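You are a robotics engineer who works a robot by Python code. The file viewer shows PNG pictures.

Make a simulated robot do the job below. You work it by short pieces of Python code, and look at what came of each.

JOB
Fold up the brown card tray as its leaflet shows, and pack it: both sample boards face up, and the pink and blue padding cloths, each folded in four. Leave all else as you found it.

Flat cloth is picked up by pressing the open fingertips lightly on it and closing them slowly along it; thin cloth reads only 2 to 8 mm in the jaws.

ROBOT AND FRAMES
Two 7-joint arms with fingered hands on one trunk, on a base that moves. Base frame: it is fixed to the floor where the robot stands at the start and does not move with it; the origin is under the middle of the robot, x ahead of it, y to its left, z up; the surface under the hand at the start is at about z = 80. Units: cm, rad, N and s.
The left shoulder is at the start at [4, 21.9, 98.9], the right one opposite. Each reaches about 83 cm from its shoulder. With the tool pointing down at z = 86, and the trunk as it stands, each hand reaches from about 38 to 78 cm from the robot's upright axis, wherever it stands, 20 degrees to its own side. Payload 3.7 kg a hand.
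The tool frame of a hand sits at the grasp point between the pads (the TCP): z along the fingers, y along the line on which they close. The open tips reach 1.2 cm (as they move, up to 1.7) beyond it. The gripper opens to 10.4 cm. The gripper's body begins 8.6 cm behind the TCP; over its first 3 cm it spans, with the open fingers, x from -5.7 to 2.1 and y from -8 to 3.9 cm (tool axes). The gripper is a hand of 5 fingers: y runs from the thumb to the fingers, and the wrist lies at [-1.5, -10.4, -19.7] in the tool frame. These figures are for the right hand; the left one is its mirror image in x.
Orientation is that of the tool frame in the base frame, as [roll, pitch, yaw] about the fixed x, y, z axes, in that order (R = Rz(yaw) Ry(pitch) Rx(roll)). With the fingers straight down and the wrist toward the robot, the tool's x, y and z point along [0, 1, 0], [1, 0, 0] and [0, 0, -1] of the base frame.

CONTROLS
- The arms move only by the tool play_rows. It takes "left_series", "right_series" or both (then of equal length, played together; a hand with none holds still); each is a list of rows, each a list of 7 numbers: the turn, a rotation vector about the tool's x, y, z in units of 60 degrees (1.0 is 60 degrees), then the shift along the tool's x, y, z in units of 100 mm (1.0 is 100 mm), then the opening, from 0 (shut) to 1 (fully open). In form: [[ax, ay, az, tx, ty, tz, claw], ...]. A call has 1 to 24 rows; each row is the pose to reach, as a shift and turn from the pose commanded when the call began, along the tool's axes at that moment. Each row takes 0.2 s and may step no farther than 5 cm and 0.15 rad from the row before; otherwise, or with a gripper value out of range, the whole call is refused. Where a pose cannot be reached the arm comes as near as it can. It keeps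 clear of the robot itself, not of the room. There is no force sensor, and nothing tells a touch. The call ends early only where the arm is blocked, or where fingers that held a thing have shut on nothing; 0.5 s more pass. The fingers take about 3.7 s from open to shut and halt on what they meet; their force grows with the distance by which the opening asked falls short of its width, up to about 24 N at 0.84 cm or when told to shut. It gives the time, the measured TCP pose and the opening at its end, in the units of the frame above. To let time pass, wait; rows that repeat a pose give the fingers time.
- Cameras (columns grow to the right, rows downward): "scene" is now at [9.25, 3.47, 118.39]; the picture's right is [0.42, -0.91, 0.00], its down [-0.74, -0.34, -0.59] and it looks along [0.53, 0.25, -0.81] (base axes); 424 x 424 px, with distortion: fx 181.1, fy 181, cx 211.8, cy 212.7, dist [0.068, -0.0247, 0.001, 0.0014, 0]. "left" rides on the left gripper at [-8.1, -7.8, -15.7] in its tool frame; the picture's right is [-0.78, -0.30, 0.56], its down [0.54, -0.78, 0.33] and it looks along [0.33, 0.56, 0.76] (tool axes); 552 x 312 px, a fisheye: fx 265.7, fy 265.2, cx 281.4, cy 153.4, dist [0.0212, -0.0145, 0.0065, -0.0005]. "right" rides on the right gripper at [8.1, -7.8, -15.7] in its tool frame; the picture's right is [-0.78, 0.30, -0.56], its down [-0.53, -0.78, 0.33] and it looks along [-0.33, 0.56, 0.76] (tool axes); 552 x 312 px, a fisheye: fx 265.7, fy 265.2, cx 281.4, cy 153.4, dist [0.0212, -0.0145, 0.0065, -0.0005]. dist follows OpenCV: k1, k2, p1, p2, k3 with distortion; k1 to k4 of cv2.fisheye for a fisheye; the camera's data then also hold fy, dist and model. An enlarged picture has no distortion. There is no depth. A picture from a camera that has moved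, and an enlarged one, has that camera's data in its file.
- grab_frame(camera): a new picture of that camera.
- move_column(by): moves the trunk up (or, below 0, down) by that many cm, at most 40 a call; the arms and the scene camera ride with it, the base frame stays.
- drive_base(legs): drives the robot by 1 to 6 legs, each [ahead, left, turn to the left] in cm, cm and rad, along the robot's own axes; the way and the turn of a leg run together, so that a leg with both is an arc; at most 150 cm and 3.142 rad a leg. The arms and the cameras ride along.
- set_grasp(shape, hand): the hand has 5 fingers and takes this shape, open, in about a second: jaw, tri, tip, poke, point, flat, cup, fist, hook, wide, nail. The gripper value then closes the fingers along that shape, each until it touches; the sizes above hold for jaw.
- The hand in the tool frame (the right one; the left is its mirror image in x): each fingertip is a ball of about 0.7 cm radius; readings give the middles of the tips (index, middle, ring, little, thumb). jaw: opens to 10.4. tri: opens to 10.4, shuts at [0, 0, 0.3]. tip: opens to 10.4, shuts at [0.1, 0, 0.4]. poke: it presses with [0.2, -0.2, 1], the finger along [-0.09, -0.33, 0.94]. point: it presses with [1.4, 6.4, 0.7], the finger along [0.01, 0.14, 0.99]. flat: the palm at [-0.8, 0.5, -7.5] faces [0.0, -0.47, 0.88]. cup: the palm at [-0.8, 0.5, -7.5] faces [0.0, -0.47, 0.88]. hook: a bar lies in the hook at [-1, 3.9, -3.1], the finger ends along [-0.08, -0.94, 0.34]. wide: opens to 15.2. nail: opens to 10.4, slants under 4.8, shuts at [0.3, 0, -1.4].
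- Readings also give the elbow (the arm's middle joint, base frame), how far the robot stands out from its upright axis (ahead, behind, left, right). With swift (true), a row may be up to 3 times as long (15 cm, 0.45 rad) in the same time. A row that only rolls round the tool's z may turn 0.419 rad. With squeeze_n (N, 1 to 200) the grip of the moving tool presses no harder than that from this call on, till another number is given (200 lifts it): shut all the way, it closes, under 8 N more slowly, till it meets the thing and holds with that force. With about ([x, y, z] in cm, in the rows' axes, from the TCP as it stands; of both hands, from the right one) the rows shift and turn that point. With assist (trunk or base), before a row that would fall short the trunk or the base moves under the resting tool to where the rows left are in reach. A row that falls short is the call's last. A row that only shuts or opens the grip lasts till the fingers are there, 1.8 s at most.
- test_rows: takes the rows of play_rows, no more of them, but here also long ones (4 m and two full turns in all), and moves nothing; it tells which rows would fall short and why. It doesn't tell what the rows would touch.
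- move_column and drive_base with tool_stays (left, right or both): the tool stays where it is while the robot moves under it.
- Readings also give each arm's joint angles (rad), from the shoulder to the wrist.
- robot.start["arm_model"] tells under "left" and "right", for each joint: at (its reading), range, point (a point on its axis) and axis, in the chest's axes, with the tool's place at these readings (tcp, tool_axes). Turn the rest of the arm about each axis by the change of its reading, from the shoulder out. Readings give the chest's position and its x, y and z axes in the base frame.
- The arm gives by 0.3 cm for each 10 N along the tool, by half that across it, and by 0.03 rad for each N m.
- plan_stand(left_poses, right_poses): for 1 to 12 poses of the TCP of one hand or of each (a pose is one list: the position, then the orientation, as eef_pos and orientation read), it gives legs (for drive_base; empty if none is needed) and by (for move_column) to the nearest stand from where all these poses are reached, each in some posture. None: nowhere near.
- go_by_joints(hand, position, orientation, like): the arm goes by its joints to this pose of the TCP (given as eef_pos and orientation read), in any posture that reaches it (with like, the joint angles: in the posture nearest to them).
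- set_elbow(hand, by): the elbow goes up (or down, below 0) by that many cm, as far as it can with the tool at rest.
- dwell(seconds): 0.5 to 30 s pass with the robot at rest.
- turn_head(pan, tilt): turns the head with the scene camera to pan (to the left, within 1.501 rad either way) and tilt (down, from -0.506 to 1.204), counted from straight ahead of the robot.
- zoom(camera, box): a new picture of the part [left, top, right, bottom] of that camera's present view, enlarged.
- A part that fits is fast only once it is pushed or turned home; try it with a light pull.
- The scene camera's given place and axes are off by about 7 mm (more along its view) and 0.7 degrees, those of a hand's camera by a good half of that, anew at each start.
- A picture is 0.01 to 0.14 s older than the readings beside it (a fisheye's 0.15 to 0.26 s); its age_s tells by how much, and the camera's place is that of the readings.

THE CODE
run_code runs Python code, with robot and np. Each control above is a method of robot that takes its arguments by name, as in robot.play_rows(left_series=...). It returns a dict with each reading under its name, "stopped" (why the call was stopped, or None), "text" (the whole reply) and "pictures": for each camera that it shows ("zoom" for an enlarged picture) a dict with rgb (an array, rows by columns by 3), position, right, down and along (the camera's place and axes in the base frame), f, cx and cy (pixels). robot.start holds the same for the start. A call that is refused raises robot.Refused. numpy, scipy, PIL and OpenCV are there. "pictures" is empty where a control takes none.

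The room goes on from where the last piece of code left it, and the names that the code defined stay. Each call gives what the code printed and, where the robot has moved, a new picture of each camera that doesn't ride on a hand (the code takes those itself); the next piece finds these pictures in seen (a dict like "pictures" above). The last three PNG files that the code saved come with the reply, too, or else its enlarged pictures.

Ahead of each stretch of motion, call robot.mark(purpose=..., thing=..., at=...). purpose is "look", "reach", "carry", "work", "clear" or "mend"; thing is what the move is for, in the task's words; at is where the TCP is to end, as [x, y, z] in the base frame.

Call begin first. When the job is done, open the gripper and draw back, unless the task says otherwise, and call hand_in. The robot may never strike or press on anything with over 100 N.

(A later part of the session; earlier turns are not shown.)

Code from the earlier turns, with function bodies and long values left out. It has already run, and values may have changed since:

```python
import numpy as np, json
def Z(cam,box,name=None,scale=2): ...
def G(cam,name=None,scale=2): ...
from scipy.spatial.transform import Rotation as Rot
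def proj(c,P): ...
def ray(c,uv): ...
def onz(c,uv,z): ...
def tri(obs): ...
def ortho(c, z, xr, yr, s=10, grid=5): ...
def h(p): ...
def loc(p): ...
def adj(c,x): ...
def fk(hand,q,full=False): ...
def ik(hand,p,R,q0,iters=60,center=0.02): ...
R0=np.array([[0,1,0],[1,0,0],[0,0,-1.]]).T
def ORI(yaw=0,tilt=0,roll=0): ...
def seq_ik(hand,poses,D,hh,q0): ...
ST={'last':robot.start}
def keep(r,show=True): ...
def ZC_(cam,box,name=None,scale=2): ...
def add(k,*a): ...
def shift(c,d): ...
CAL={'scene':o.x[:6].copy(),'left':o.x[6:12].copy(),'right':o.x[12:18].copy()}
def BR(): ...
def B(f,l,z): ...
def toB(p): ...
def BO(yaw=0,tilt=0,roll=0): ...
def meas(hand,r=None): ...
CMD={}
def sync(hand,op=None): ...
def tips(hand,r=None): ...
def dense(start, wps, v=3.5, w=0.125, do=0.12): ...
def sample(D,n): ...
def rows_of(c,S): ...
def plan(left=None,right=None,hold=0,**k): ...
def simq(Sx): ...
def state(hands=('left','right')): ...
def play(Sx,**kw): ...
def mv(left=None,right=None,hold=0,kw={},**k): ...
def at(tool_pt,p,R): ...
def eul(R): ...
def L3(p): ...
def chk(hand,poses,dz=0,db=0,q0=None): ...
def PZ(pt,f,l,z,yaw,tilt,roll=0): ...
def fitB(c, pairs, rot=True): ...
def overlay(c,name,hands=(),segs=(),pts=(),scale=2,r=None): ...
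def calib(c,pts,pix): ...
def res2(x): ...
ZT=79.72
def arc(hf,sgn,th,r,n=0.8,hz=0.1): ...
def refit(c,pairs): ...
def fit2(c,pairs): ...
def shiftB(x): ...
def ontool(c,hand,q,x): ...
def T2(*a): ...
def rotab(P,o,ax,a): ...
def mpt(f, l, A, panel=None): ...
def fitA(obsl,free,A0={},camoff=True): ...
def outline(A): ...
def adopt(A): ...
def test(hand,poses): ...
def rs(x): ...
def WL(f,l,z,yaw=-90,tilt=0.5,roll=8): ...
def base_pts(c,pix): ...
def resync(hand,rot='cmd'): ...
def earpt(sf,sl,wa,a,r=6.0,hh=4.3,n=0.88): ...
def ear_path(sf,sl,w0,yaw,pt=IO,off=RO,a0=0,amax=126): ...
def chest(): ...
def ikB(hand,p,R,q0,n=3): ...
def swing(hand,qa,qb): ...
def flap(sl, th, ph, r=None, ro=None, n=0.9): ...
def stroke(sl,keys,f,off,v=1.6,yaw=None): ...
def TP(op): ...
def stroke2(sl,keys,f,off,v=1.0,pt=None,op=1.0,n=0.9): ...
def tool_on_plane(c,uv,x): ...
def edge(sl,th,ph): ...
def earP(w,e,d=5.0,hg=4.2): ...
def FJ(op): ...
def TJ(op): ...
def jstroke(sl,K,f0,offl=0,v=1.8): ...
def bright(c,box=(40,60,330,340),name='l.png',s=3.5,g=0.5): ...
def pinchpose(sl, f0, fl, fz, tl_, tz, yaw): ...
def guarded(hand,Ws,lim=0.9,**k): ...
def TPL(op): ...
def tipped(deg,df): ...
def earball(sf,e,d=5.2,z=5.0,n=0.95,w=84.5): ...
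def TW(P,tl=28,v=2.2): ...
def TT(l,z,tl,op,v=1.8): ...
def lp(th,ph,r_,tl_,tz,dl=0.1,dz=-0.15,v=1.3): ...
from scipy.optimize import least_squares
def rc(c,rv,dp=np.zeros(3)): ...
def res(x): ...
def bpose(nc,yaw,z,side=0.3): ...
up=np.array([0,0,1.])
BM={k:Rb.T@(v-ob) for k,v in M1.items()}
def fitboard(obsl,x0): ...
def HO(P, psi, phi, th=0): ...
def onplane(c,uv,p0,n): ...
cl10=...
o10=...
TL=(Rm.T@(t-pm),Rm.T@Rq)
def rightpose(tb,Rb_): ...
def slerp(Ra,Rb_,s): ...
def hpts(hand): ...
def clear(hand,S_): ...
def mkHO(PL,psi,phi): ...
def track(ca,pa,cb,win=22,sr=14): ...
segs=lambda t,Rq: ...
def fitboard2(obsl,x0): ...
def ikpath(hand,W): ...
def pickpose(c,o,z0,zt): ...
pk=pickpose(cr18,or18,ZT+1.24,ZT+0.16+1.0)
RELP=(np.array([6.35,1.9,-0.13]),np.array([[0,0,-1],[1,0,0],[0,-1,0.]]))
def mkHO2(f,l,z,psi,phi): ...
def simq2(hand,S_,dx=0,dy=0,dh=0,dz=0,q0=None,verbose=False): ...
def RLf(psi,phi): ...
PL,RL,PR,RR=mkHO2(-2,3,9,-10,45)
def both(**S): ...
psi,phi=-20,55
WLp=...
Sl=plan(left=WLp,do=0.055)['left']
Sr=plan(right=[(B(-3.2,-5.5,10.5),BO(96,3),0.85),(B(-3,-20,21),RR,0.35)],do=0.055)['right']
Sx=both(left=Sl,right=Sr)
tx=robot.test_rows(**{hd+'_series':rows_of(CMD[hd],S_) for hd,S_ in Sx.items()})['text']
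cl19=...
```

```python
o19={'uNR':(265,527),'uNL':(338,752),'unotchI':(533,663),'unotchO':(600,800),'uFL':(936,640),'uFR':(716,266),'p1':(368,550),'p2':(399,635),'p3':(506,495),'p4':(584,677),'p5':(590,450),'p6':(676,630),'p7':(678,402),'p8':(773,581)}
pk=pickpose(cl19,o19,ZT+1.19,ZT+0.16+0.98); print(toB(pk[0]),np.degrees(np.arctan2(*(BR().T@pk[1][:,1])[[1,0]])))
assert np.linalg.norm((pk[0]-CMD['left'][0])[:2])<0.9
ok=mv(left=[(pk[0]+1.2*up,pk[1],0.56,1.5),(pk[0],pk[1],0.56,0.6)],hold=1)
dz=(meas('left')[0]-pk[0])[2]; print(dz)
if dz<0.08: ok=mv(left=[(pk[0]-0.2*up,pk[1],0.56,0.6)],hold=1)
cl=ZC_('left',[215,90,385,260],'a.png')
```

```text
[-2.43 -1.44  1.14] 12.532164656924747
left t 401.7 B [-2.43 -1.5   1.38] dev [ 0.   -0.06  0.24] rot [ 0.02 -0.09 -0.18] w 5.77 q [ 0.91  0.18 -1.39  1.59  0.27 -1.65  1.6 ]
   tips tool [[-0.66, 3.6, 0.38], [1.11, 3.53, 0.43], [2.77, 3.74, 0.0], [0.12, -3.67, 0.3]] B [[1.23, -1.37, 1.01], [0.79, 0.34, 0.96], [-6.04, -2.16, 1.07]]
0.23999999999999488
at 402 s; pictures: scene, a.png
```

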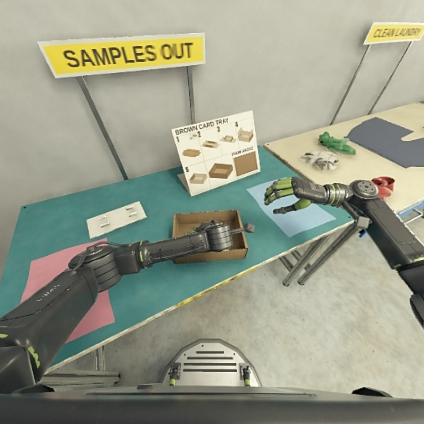

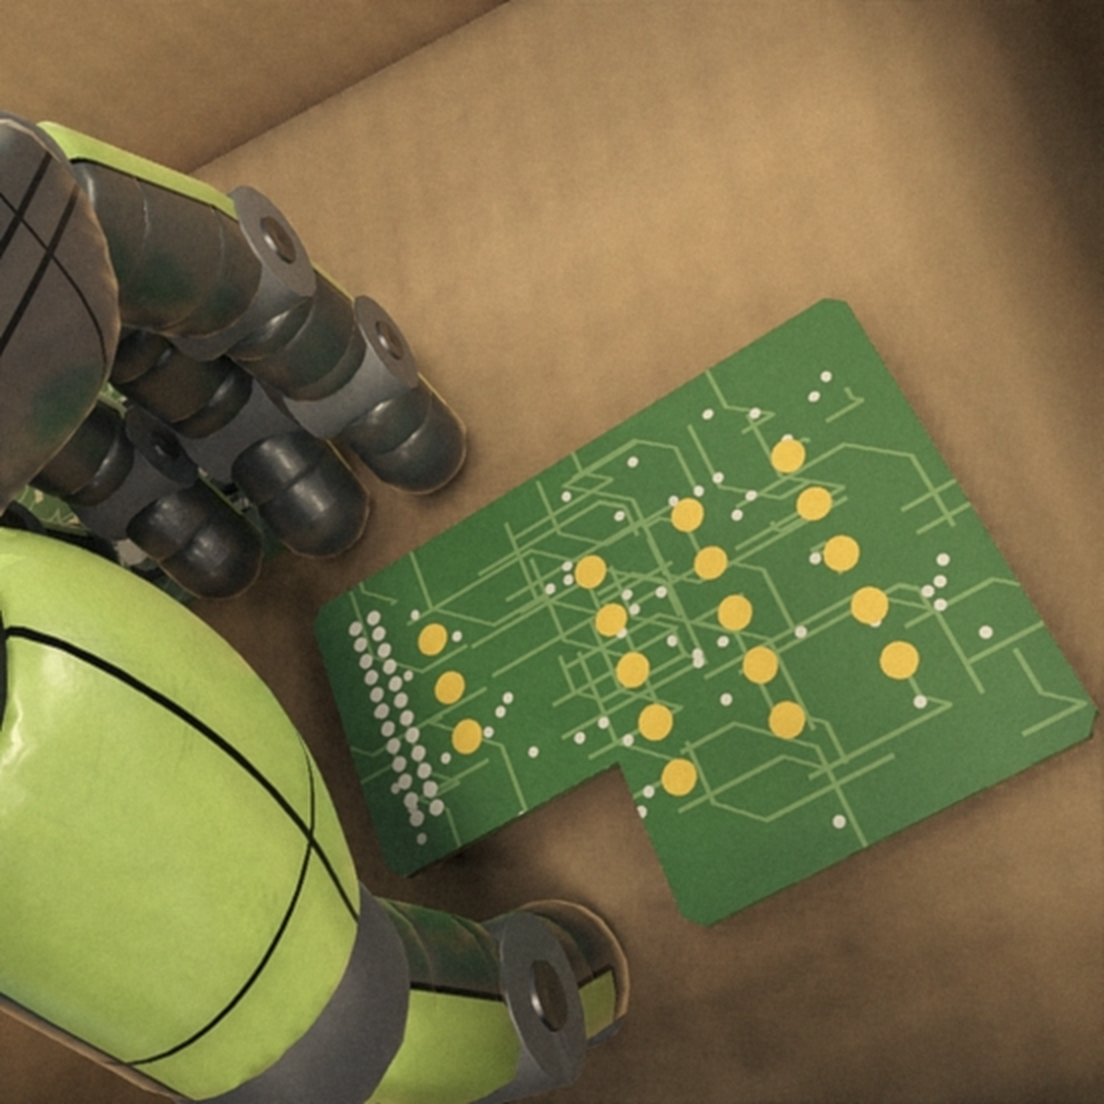

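```python
p,R,_=CMD['left']
ok=play({'left':[(p,R,0.42),(p,R,0.2),(p,R,0.2)]},squeeze_n=10); state(('left',))
w=ST['last']['left_width']
cl20a=ZC_('left',[215,90,385,260],'a.png')
if ok and 2.6<w<4.4:
    mv(left=[(p+1.8*up,R,0.2,0.9)])
    cl20=ZC_('left',[215,90,385,260],'b.png')
    o20=track(cl10,o10,cl20); print({k:(np.array(o20[k])-o10[k]).round(1).tolist() for k in o20})
```

```text
left t 403.2 B [-2.35 -1.54  1.36] dev [ 0.08 -0.11  0.22] rot [-0.07 -0.23 -0.18] w 3.77 q [ 0.91  0.18 -1.39  1.59  0.27 -1.65  1.6 ]
   tips tool [[-0.67, 2.53, 0.36], [1.12, 2.62, 0.31], [2.8, 1.96, -0.01], [-0.04, -2.37, 0.26]] B [[0.27, -1.66, 1.01], [-0.03, 0.11, 1.06], [-4.65, -2.09, 1.09]]
left t 404.1 B [-2.53 -1.49  2.86] dev [-0.11 -0.05 -0.08] rot [ 0.2   0.14 -0.13] w 3.68 q [ 0.92  0.18 -1.37  1.63  0.29 -1.69  1.58]
   tips tool [[-0.67, 2.53, 0.36], [1.12, 2.62, 0.31], [2.8, 1.96, -0.01], [-0.04, -2.37, 0.26]] B [[0.08, -1.6, 2.49], [-0.22, 0.17, 2.55], [-4.84, -2.04, 2.6]]
{'p1': [-12.5, -11.7], 'p2': [-13.2, -11.7], 'p3': [-7.6, -5.9], 'p4': [-12.6, -5.3], 'p5': [-5.2, -1.2], 'p6': [-10.9, -0.7], 'p7': [-3.7, 4.1], 'p8': [-10.2, 4.5], 'uFR': [-49.9, 141.0], 'unotchI': [-12.7, -6.4], 'unotchO': [-52.1, -94.0]}
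at 404 s; pictures: scene, a.png, b.png
```

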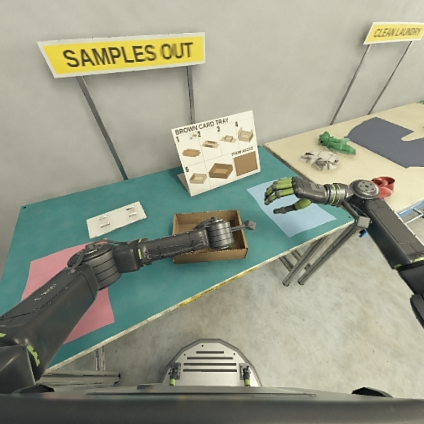

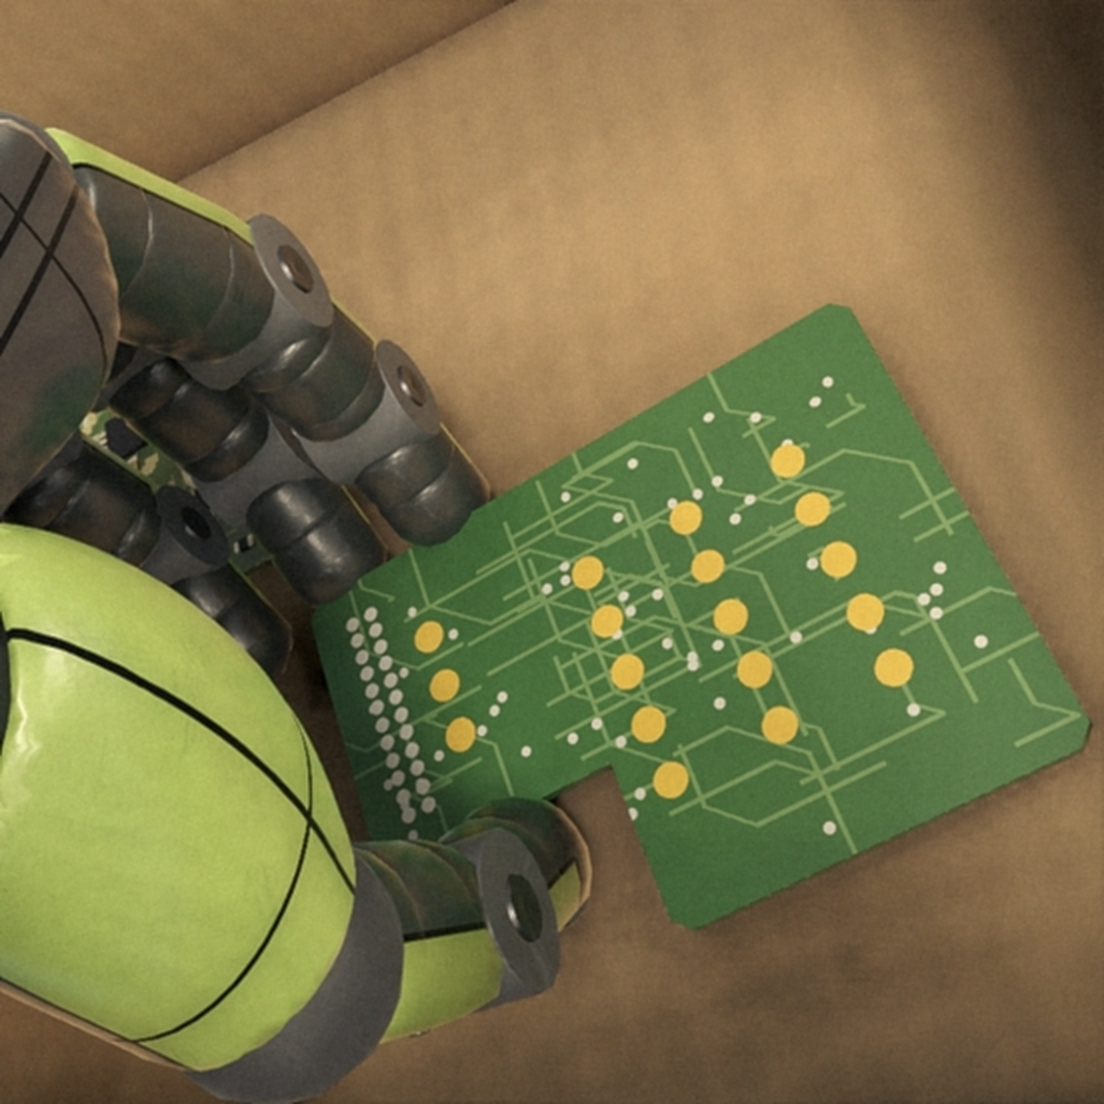

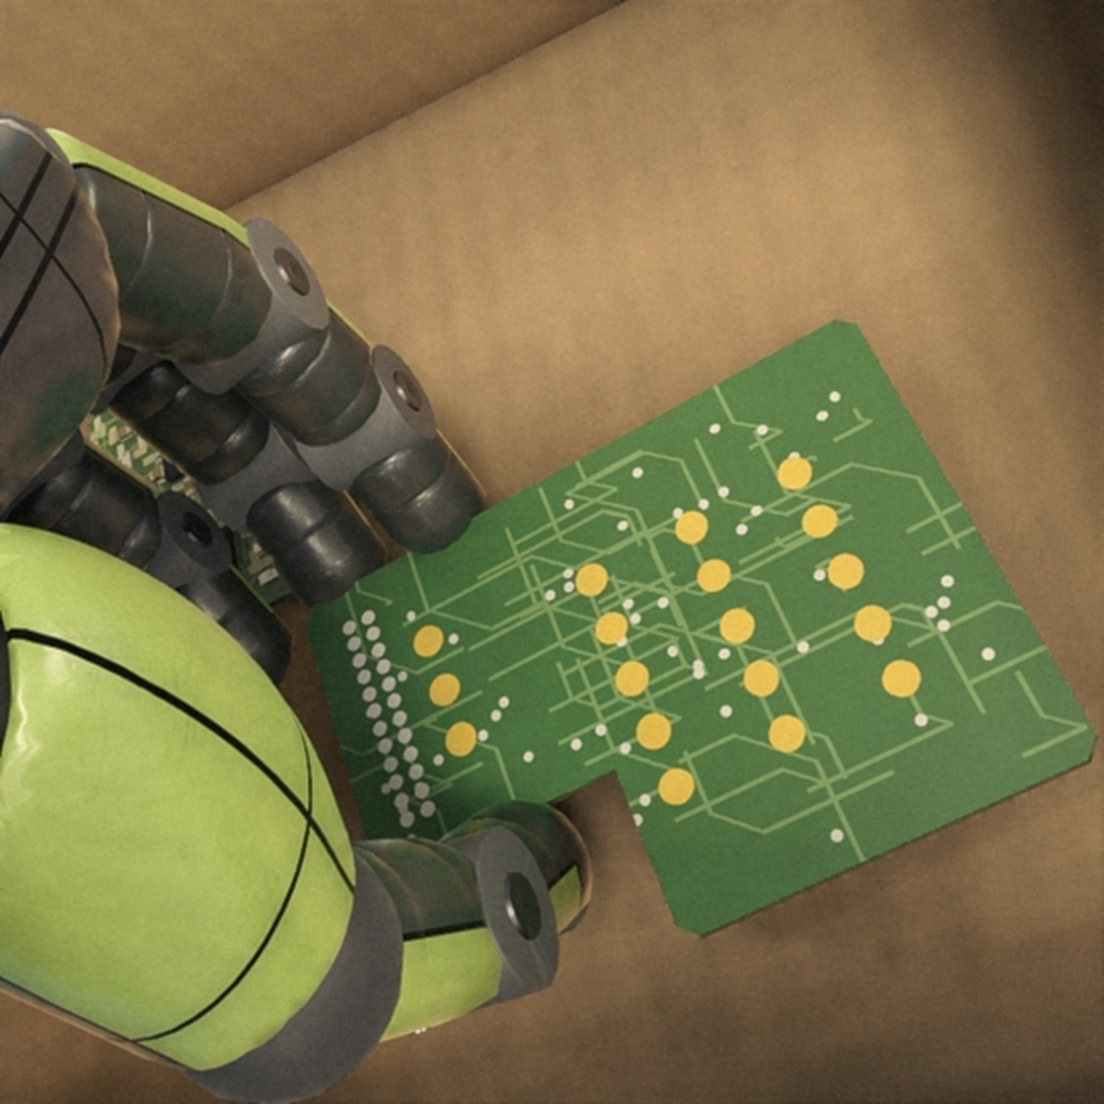

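```python
o20={'p1':(428,641),'p2':(461,739),'p3':(591,579),'p4':(676,787),'p5':(691,527),'p6':(787,733),'p7':(794,473),'p8':(902,678),'uFR':(846,322),'unotchI':(615,770),'unotchO':(690,930)}
pm,Rm=meas('left'); t,Rq,e=fitboard([(cl20,o20)],np.r_[pm+Rm@TL[0],Rot.from_matrix(Rm@TL[1]).as_rotvec()]); TL=(Rm.T@(t-pm),Rm.T@Rq); print(TL,e)
def mkHO2(f,l,z,psi,phi):
    PL=B(f,l,z); RL=RLf(psi,phi)
    tb=PL+RL@(TL[0]+[-0.2,0,-0.25]); Rb_=RL@TL[1]
    return PL,RL,tb+Rb_@RELP[0],Rb_@RELP[1]
PL,RL,PR,RR=mkHO2(-1.5,2.5,7.2,-10,45); print(toB(PR))
p,R,_=CMD['left']
Sl=plan(left=[(p+BR()@[0.3,1.2,2.0],slerp(R,RL,0.3),0.2,1.5),(PL,RL,0.2,1.5)],w=0.1)['left']
Sr=plan(right=[(PR-9*RR[:,2],RR,0.3,2.0),(PR-5.5*RR[:,2],RR,0.3,1.5)],do=0.055)['right']
Sr=[tuple(CMD['right'])]*3+Sr
Sx=both(left=Sl,right=Sr); print(len(Sl),len(Sr))
print([round(float(np.min(np.linalg.norm((a[0]+hpts('left')@a[1].T)[:,None]-(b[0]+hpts('right')@b[1].T)[None],axis=2))),1) for a,b in zip(Sx['left'],Sx['right'])])
tx=robot.test_rows(**{hd+'_series':rows_of(CMD[hd],S_) for hd,S_ in Sx.items()})['text']; print(tx[:60])
if tx.startswith('every'):
    robot.mark(purpose='mend',thing='sample board 2: hold it out to the right hand',at=[float(a) for a in PL])
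    ok=play(Sx); state()
    cl21=ZC_('left',[215,90,385,260],'a.png')
    cr21=ZC_('right',[150,110,330,290],'b.png')
    uv=proj(adj(G('scene'),CAL['scene']),PR)[0]
    cs21=ZC_('scene',[int(uv[0]-24),int(uv[1]-24),int(uv[0]+26),int(uv[1]+26)],'c.png')
```

```text
(array([1.72, 0.21, 0.32]), array([[-0.99,  0.01,  0.11],
       [-0.02, -1.  , -0.02],
       [ 0.11, -0.02,  0.99]])) 1.1853322403054563
[-3.93 -0.93 10.15]
9 13
[7.9, 9.0, 10.7, 11.1, 11.7, 12.5, 13.3, 14.1, 13.6, 12.3, 11.0, 9.8, 8.6]
every row is in reach
left fingertips at the last pose, as n
left t 407.7 B [-1.5   2.49  7.19] dev [-0.   -0.01 -0.01] rot [0.03 0.01 0.16] w 3.68 q [ 0.77  0.75 -1.2   1.82  0.76 -0.55  1.29]
   tips tool [[-0.51, 2.51, 0.44], [1.12, 2.62, 0.31], [2.8, 1.96, -0.01], [-0.04, -2.37, 0.26]] B [[0.86, 1.4, 7.24], [1.18, 2.61, 6.18], [-3.87, 2.69, 7.04]]
right t 407.7 B [-4.78 -5.16 13.57] dev [-0.   -0.01 -0.01] rot [-0.17  0.09  0.18] w 3.16 q [ 0.5   0.6  -0.62  1.52  2.24 -0.99 -1.46]
   tips tool [[0.59, 2.31, 0.35], [-1.01, 2.34, 0.34], [-2.72, 2.39, -0.02], [0.0, -2.41, 0.33]] B [[-5.01, -3.36, 15.16], [-3.43, -3.66, 15.17], [-5.04, -6.39, 11.49]]
at 408 s; pictures: scene, a.png, b.png, c.png
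```

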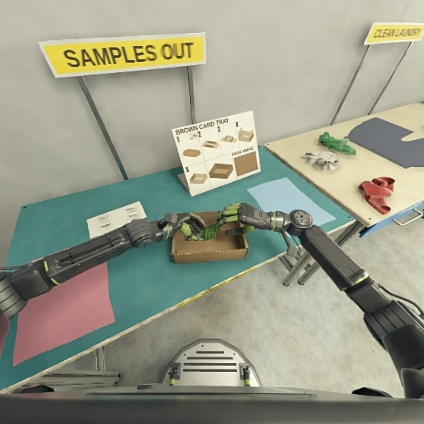

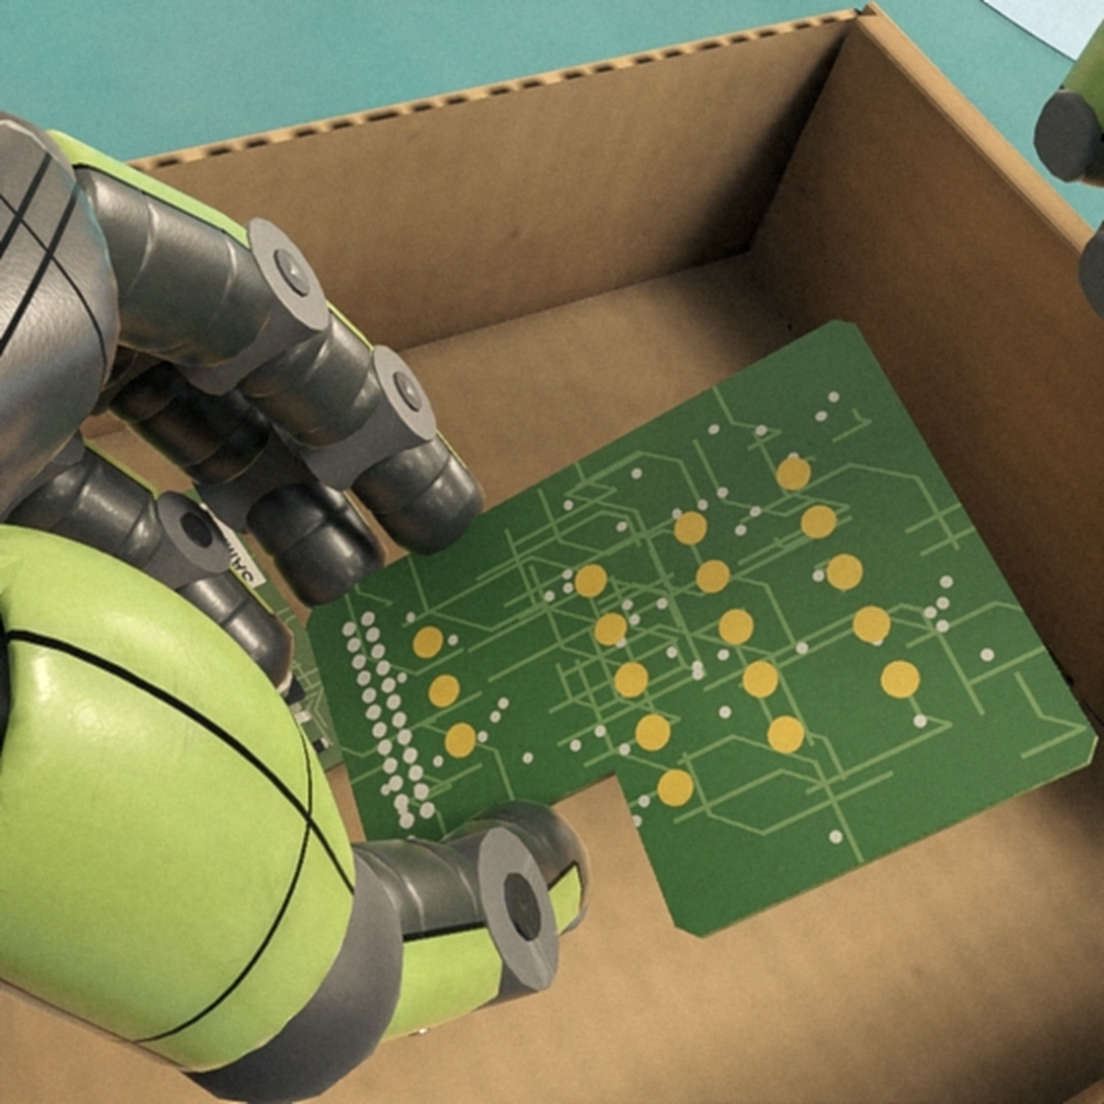

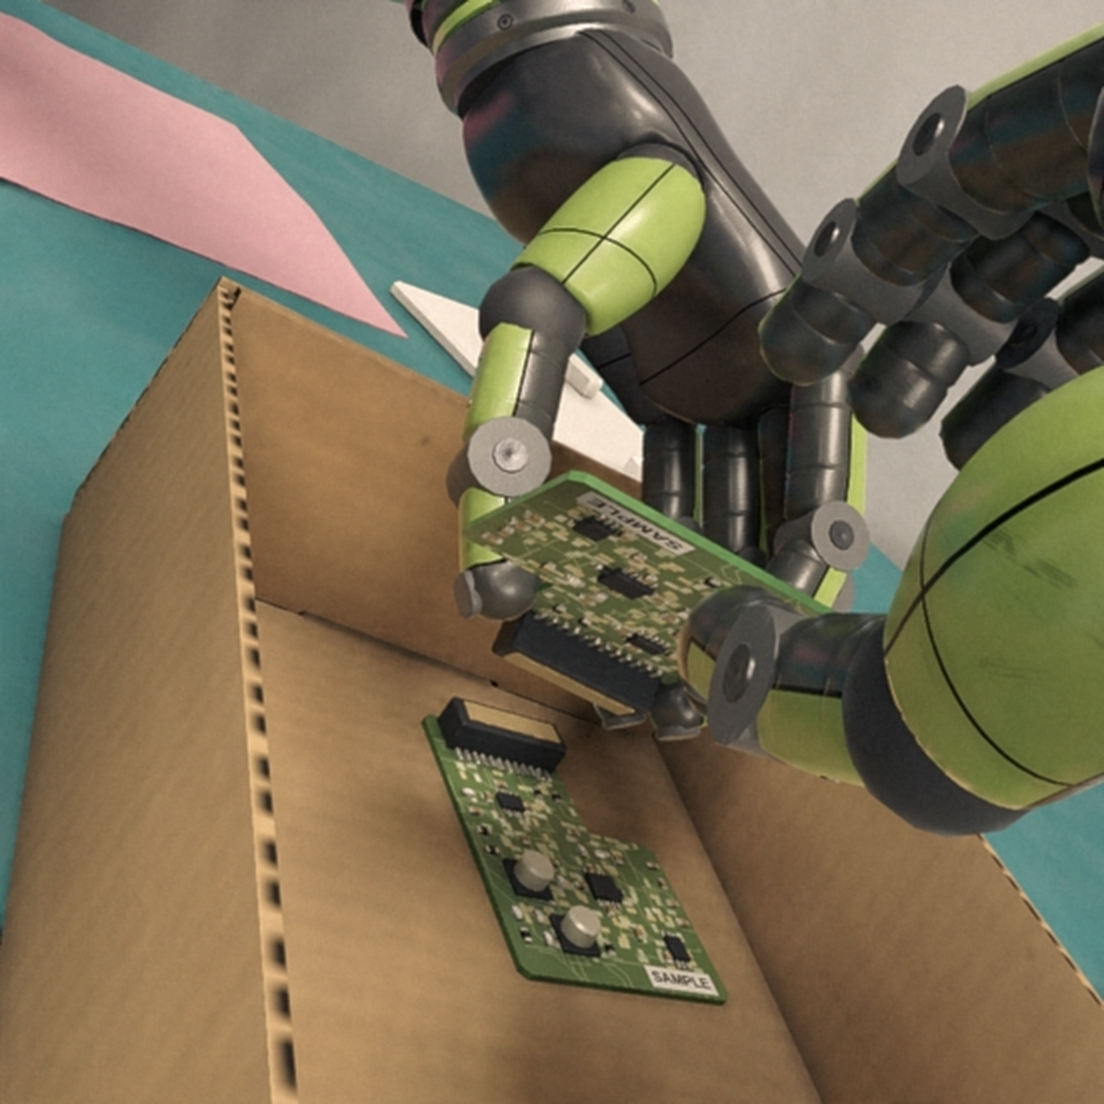

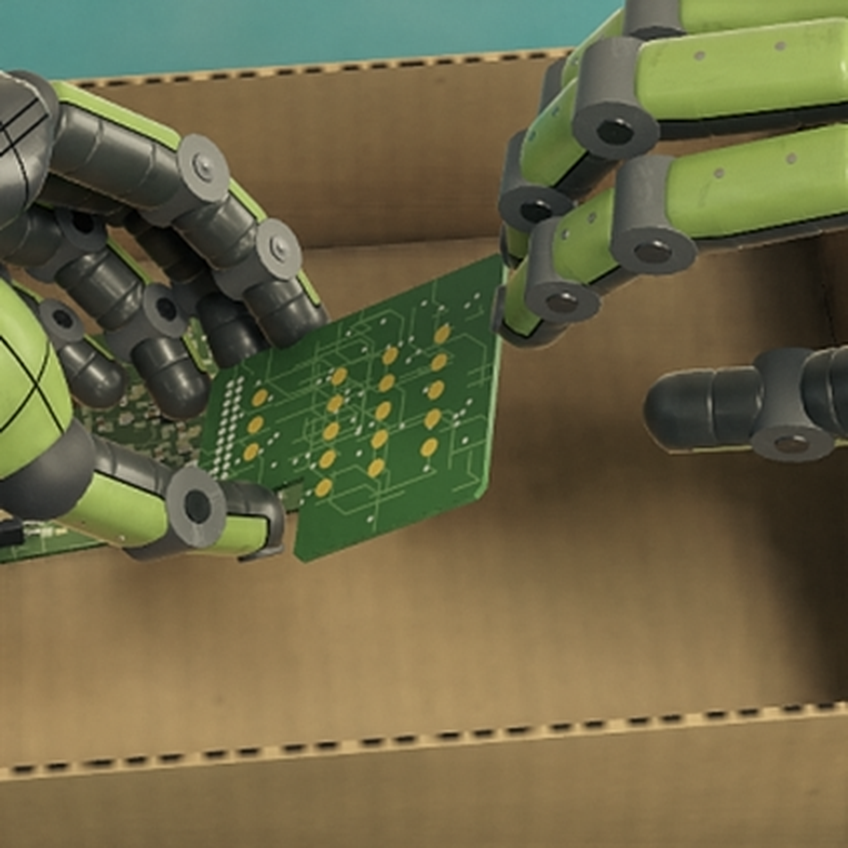

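```python
o21={k:(v[0],v[1]+1) for k,v in o20.items()}
or21={'FL':(577,479),'uFL':(579,471),'notchO':(471,531),'chip':(627,584),'chip3':(599,529),'chip2':(648,646)}
os21={'p1':(260,398),'p2':(251,452),'p3':(339,377),'p4':(324,488),'p5':(391,355),'p6':(376,468),'p7':(442,334),'p8':(430,447),'uFL':(478,494),'unotchO':(298,559)}
pm,Rm=meas('left'); xb=np.r_[pm+Rm@TL[0],Rot.from_matrix(Rm@TL[1]).as_rotvec()]
t5,R5,sc,f_=fitboard2([(cl21,o21,0.7),(cr21,or21,1.5),(cs21,os21,1)],xb); print(t5,Rm.T@(t5-pm),Rm.T@R5,sc,f_)
PRn,RRn=t5+sc*R5@RELP[0],R5@RELP[1]; print(RR.T@(PRn-PR),np.degrees(Rot.from_matrix(RR.T@RRn).as_rotvec()))
overlay(cr21,'a.png',hands=('left','right'),segs=segs(t5,R5*sc)); overlay(cs21,'b.png',hands=('left','right'),segs=segs(t5,R5*sc))
```

```text
[38.48 21.88 85.72] [1.47 0.1  0.22] [[-0.99 -0.02  0.11]
 [ 0.01 -1.   -0.06]
 [ 0.11 -0.06  0.99]] 0.9886401740697052 [  4.4  -2.8   4.2  -3.7   3.2  -4.7   5.   -7.5   2.6  -6.    4.6  -8.7   2.   -7.4   3.8  -9.9  -0.3  -5.5   3.6  -6.6   5.4  -7.5  -5.3   1.4  -3.5   0.9
 -12.   -1.7 -14.2   4.2 -12.3   3.  -17.2   3.4  -4.5  -0.2  -4.9  -1.7  -5.   -1.5  -5.6  -4.6  -5.7  -1.3  -5.6  -5.2  -5.4  -1.9  -6.3  -5.3  -6.1 -10.6
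  -6.3  -7.3]
[-0.13 -0.06 -0.06] [0.23 1.94 2.16]
at 408 s; pictures: a.png, b.png
```

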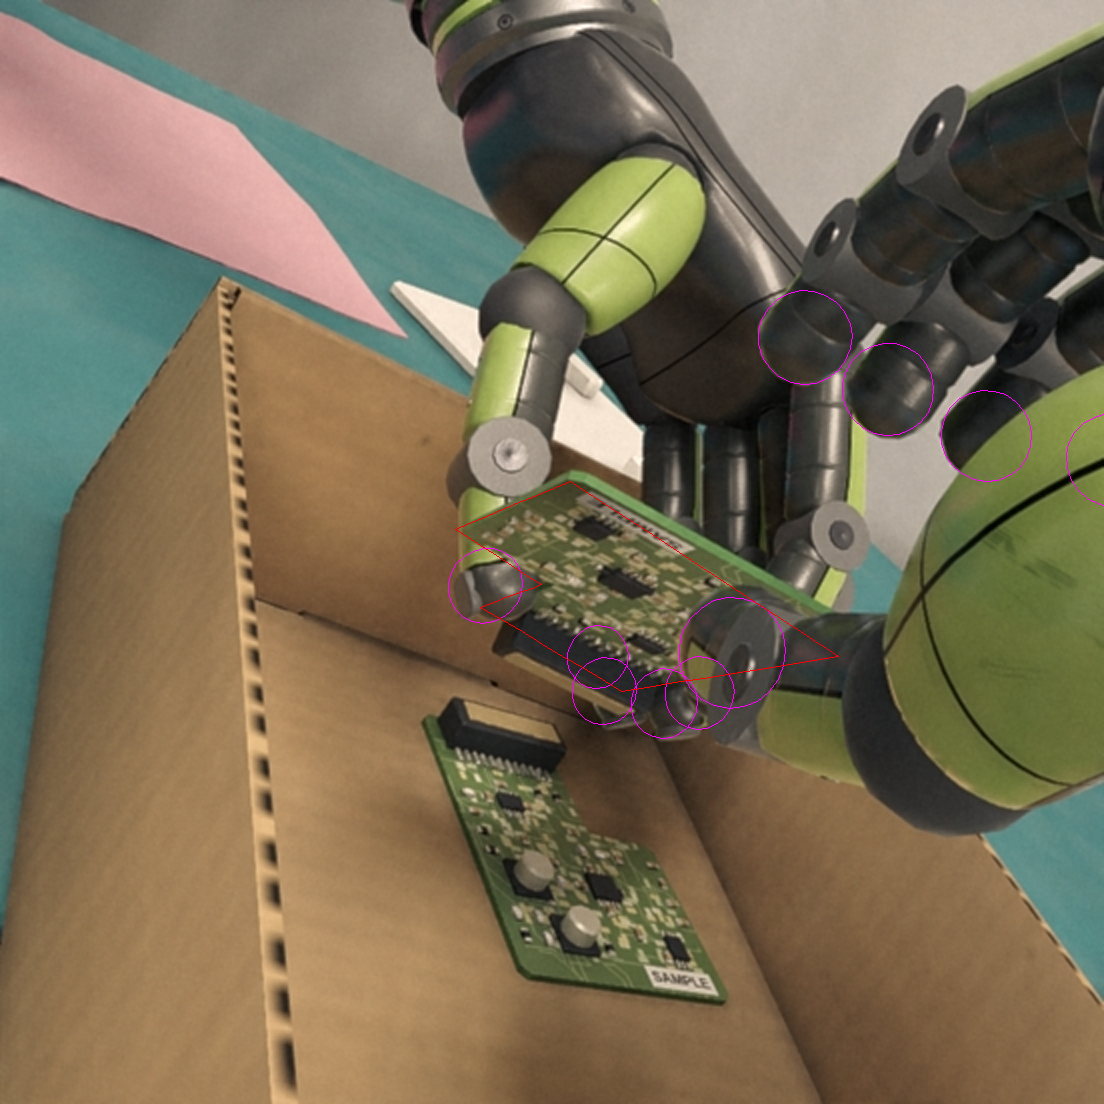

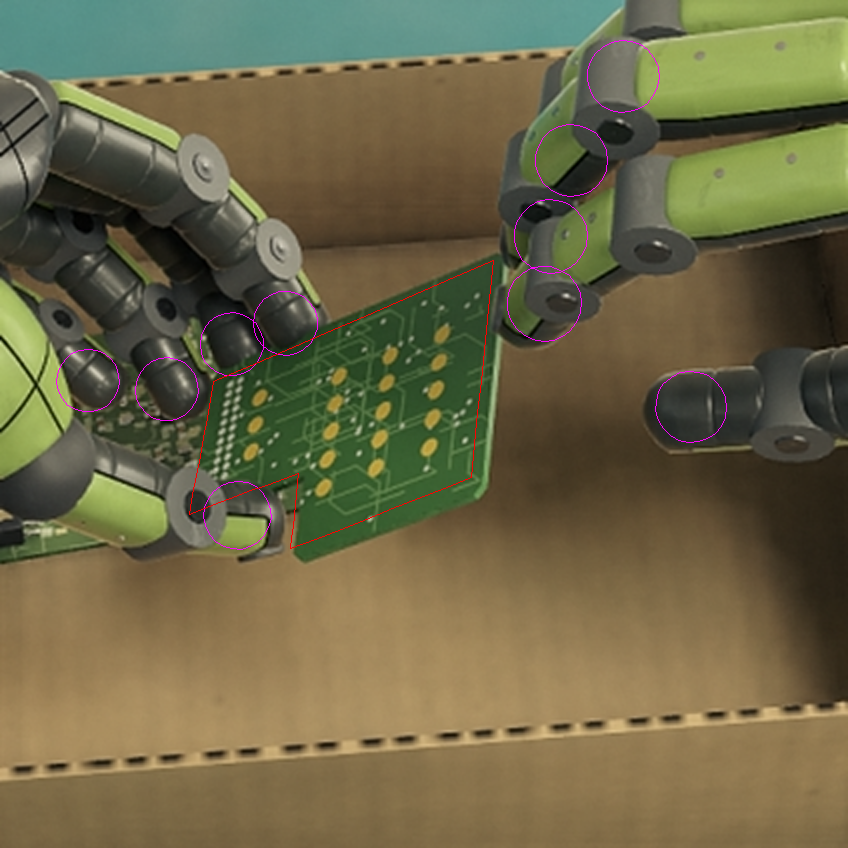

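```python
RRn=slerp(RR,RRn,0.4); PRn=PRn-0.3*RRn[:,2]
robot.mark(purpose='mend',thing='sample board 2: pinch it across its faces',at=[float(a) for a in PRn])
ok=mv(right=[(PRn-3.0*RRn[:,2],RRn,0.2,1.3),(PRn,RRn,0.19,1.0)],do=0.055)
cr22=ZC_('right',[200,125,330,255],'a.png')
cl22=ZC_('left',[280,90,440,250],'b.png')
cs22=ZC_('scene',[int(uv[0]-18),int(uv[1]-18),int(uv[0]+18),int(uv[1]+18)],'c.png')
```

```text
right t 409.3 B [-3.85 -1.25 10.29] dev [ 0.01  0.02 -0.03] rot [ 0.1  -0.16  0.17] w 2.09 q [ 0.51  0.49 -0.68  1.41  2.21 -0.96 -1.53]
   tips tool [[0.6, 1.78, 0.4], [-1.12, 1.73, 0.43], [-2.67, 1.79, 0.01], [0.05, -1.83, 0.3]] B [[-4.13, 0.25, 11.45], [-2.44, -0.09, 11.35], [-4.11, -2.13, 8.67]]
at 409 s; pictures: scene, a.png, b.png, c.png
```

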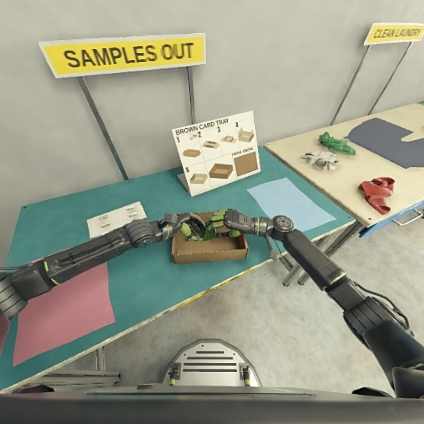

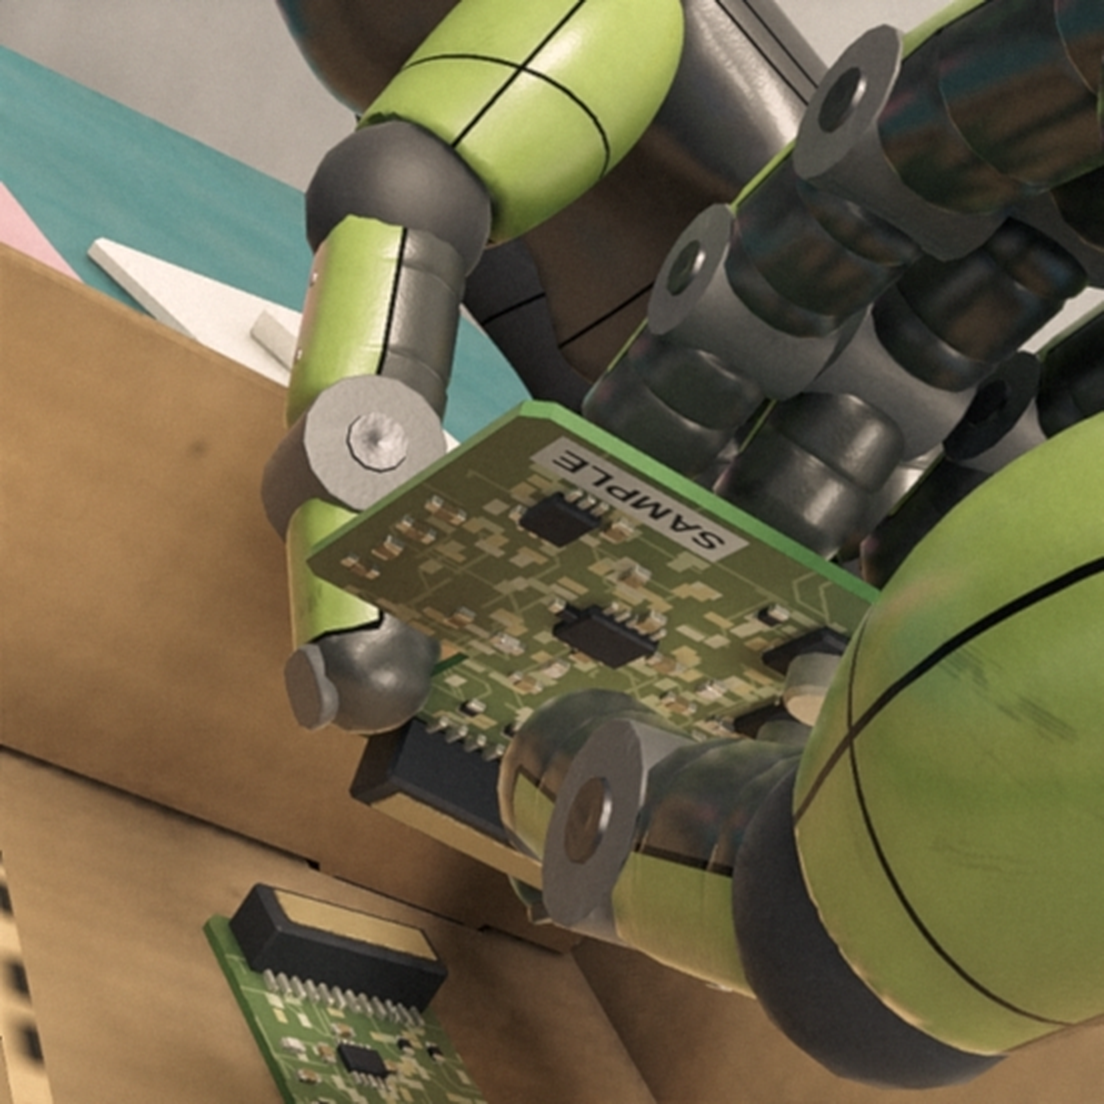

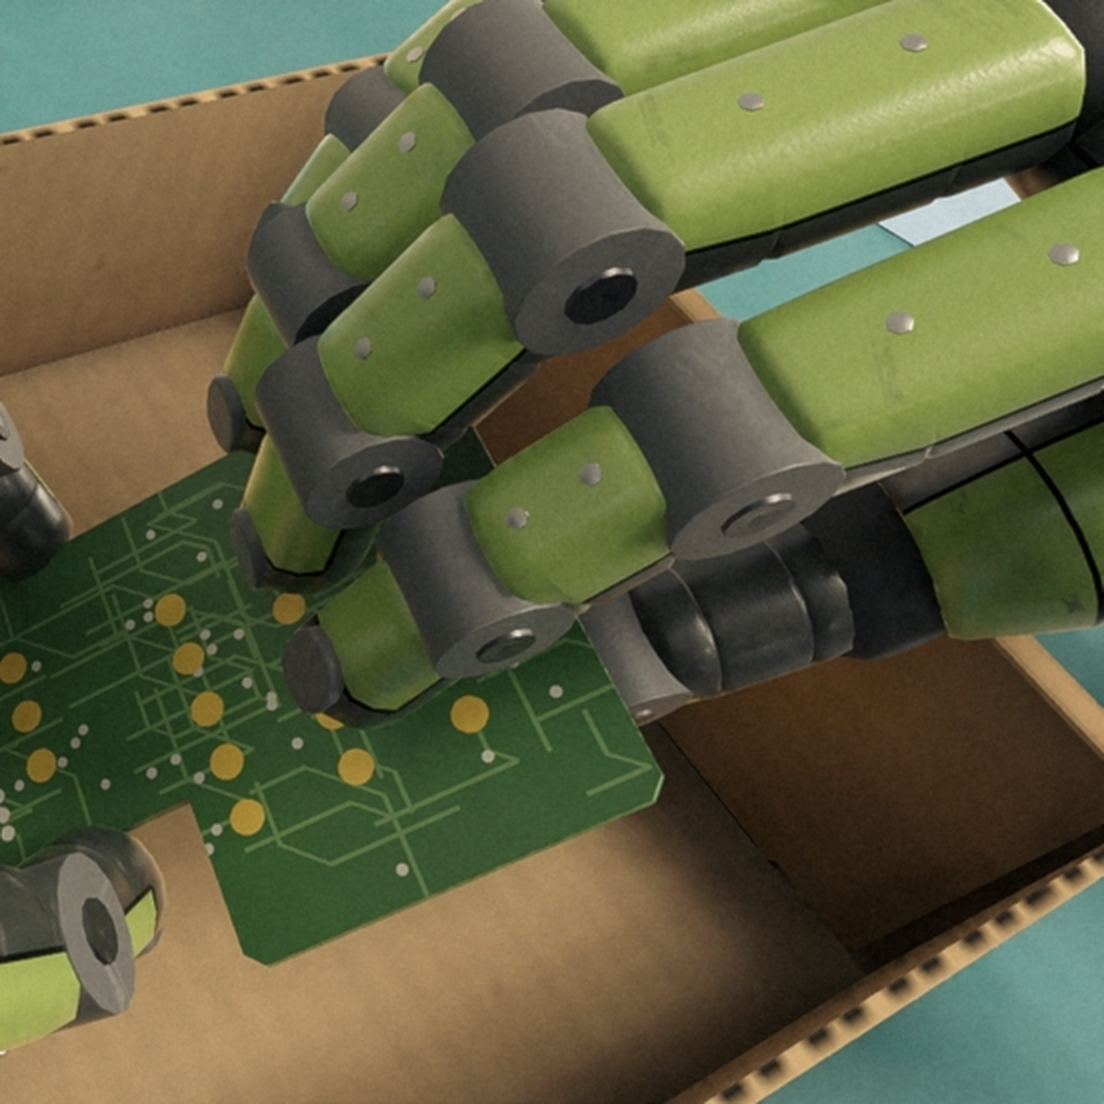

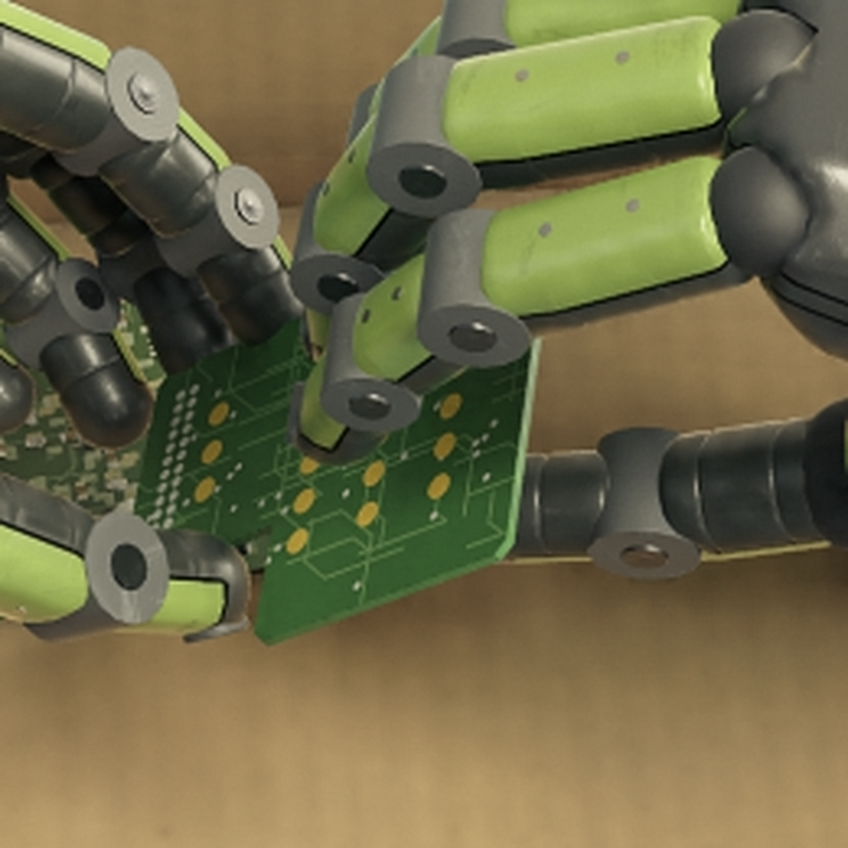

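```python
ol22={'p1':(12,668),'p2':(41,766),'p3':(170,610),'p4':(247,817),'p6':(356,767),'p8':(469,714),'uFL':(659,789),'unotchI':(189,803),'unotchO':(256,960)}
os22={'p1':(219,414),'p2':(204,489),'p4':(297,540),'p6':(367,513),'p8':(439,486),'uFL':(501,556),'unotchO':(260,640)}
or22={'FL':(527,417),'uFL':(534,403),'notchO':(311,562),'chip':(605,636),'chip3':(561,520),'s4':(473,708)}
pm,Rm=meas('left'); Rfix=Rm@TL[1]; t0_=pm+Rm@TL[0]
def fit_t(c,d,wz=0.0):
    s=least_squares(lambda x:np.concatenate([proj(c,x+0.99*Rfix@BM[k])[0]-np.array(h(uv)) for k,uv in d.items()]+[wz*(x-t0_)]),t0_); return s.x,np.abs(s.fun).max()
ta,ea=fit_t(cl22,ol22); tb,eb=fit_t(cs22,os22,1.0); tc,ec=fit_t(cr22,or22); print(Rfix.T@(ta-t0_),ea,Rfix.T@(tb-t0_),eb,Rfix.T@(tc-t0_),ec)
print('by right camera',[(Rfix.T@(x-tc)).round(2).tolist() for x in tips('right')])
def shifted(c,d): c=dict(c); c['position']=np.array(c['position'])+d; return c
Pi,er=tri([(shifted(cl22,t0_-ta),h((368,658))),(shifted(cs22,t0_-tb),h((341,413)))]); print('index by left+scene',Rfix.T@(Pi-t0_),er)
overlay(cr22,'a.png',hands=('right',),segs=segs(tc,Rfix*0.99)); overlay(cl22,'b.png',hands=('right',),segs=segs(ta,Rfix*0.99))
```

```text
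[-0.1   0.09 -0.  ] 5.040370834523912 [-0.45 -0.53  0.69] 5.099978074800276 [ 0.98  0.29 -0.1 ] 7.728918250427171
by right camera [[5.47, 2.05, -2.01], [5.42, 0.33, -1.94], [5.82, -1.23, -1.98], [7.03, -2.79, -2.16], [5.56, 1.54, 1.61]]
index by left+scene [ 5.99  2.17 -1.98] [0.03 0.03]
at 409 s; pictures: a.png, b.png
```

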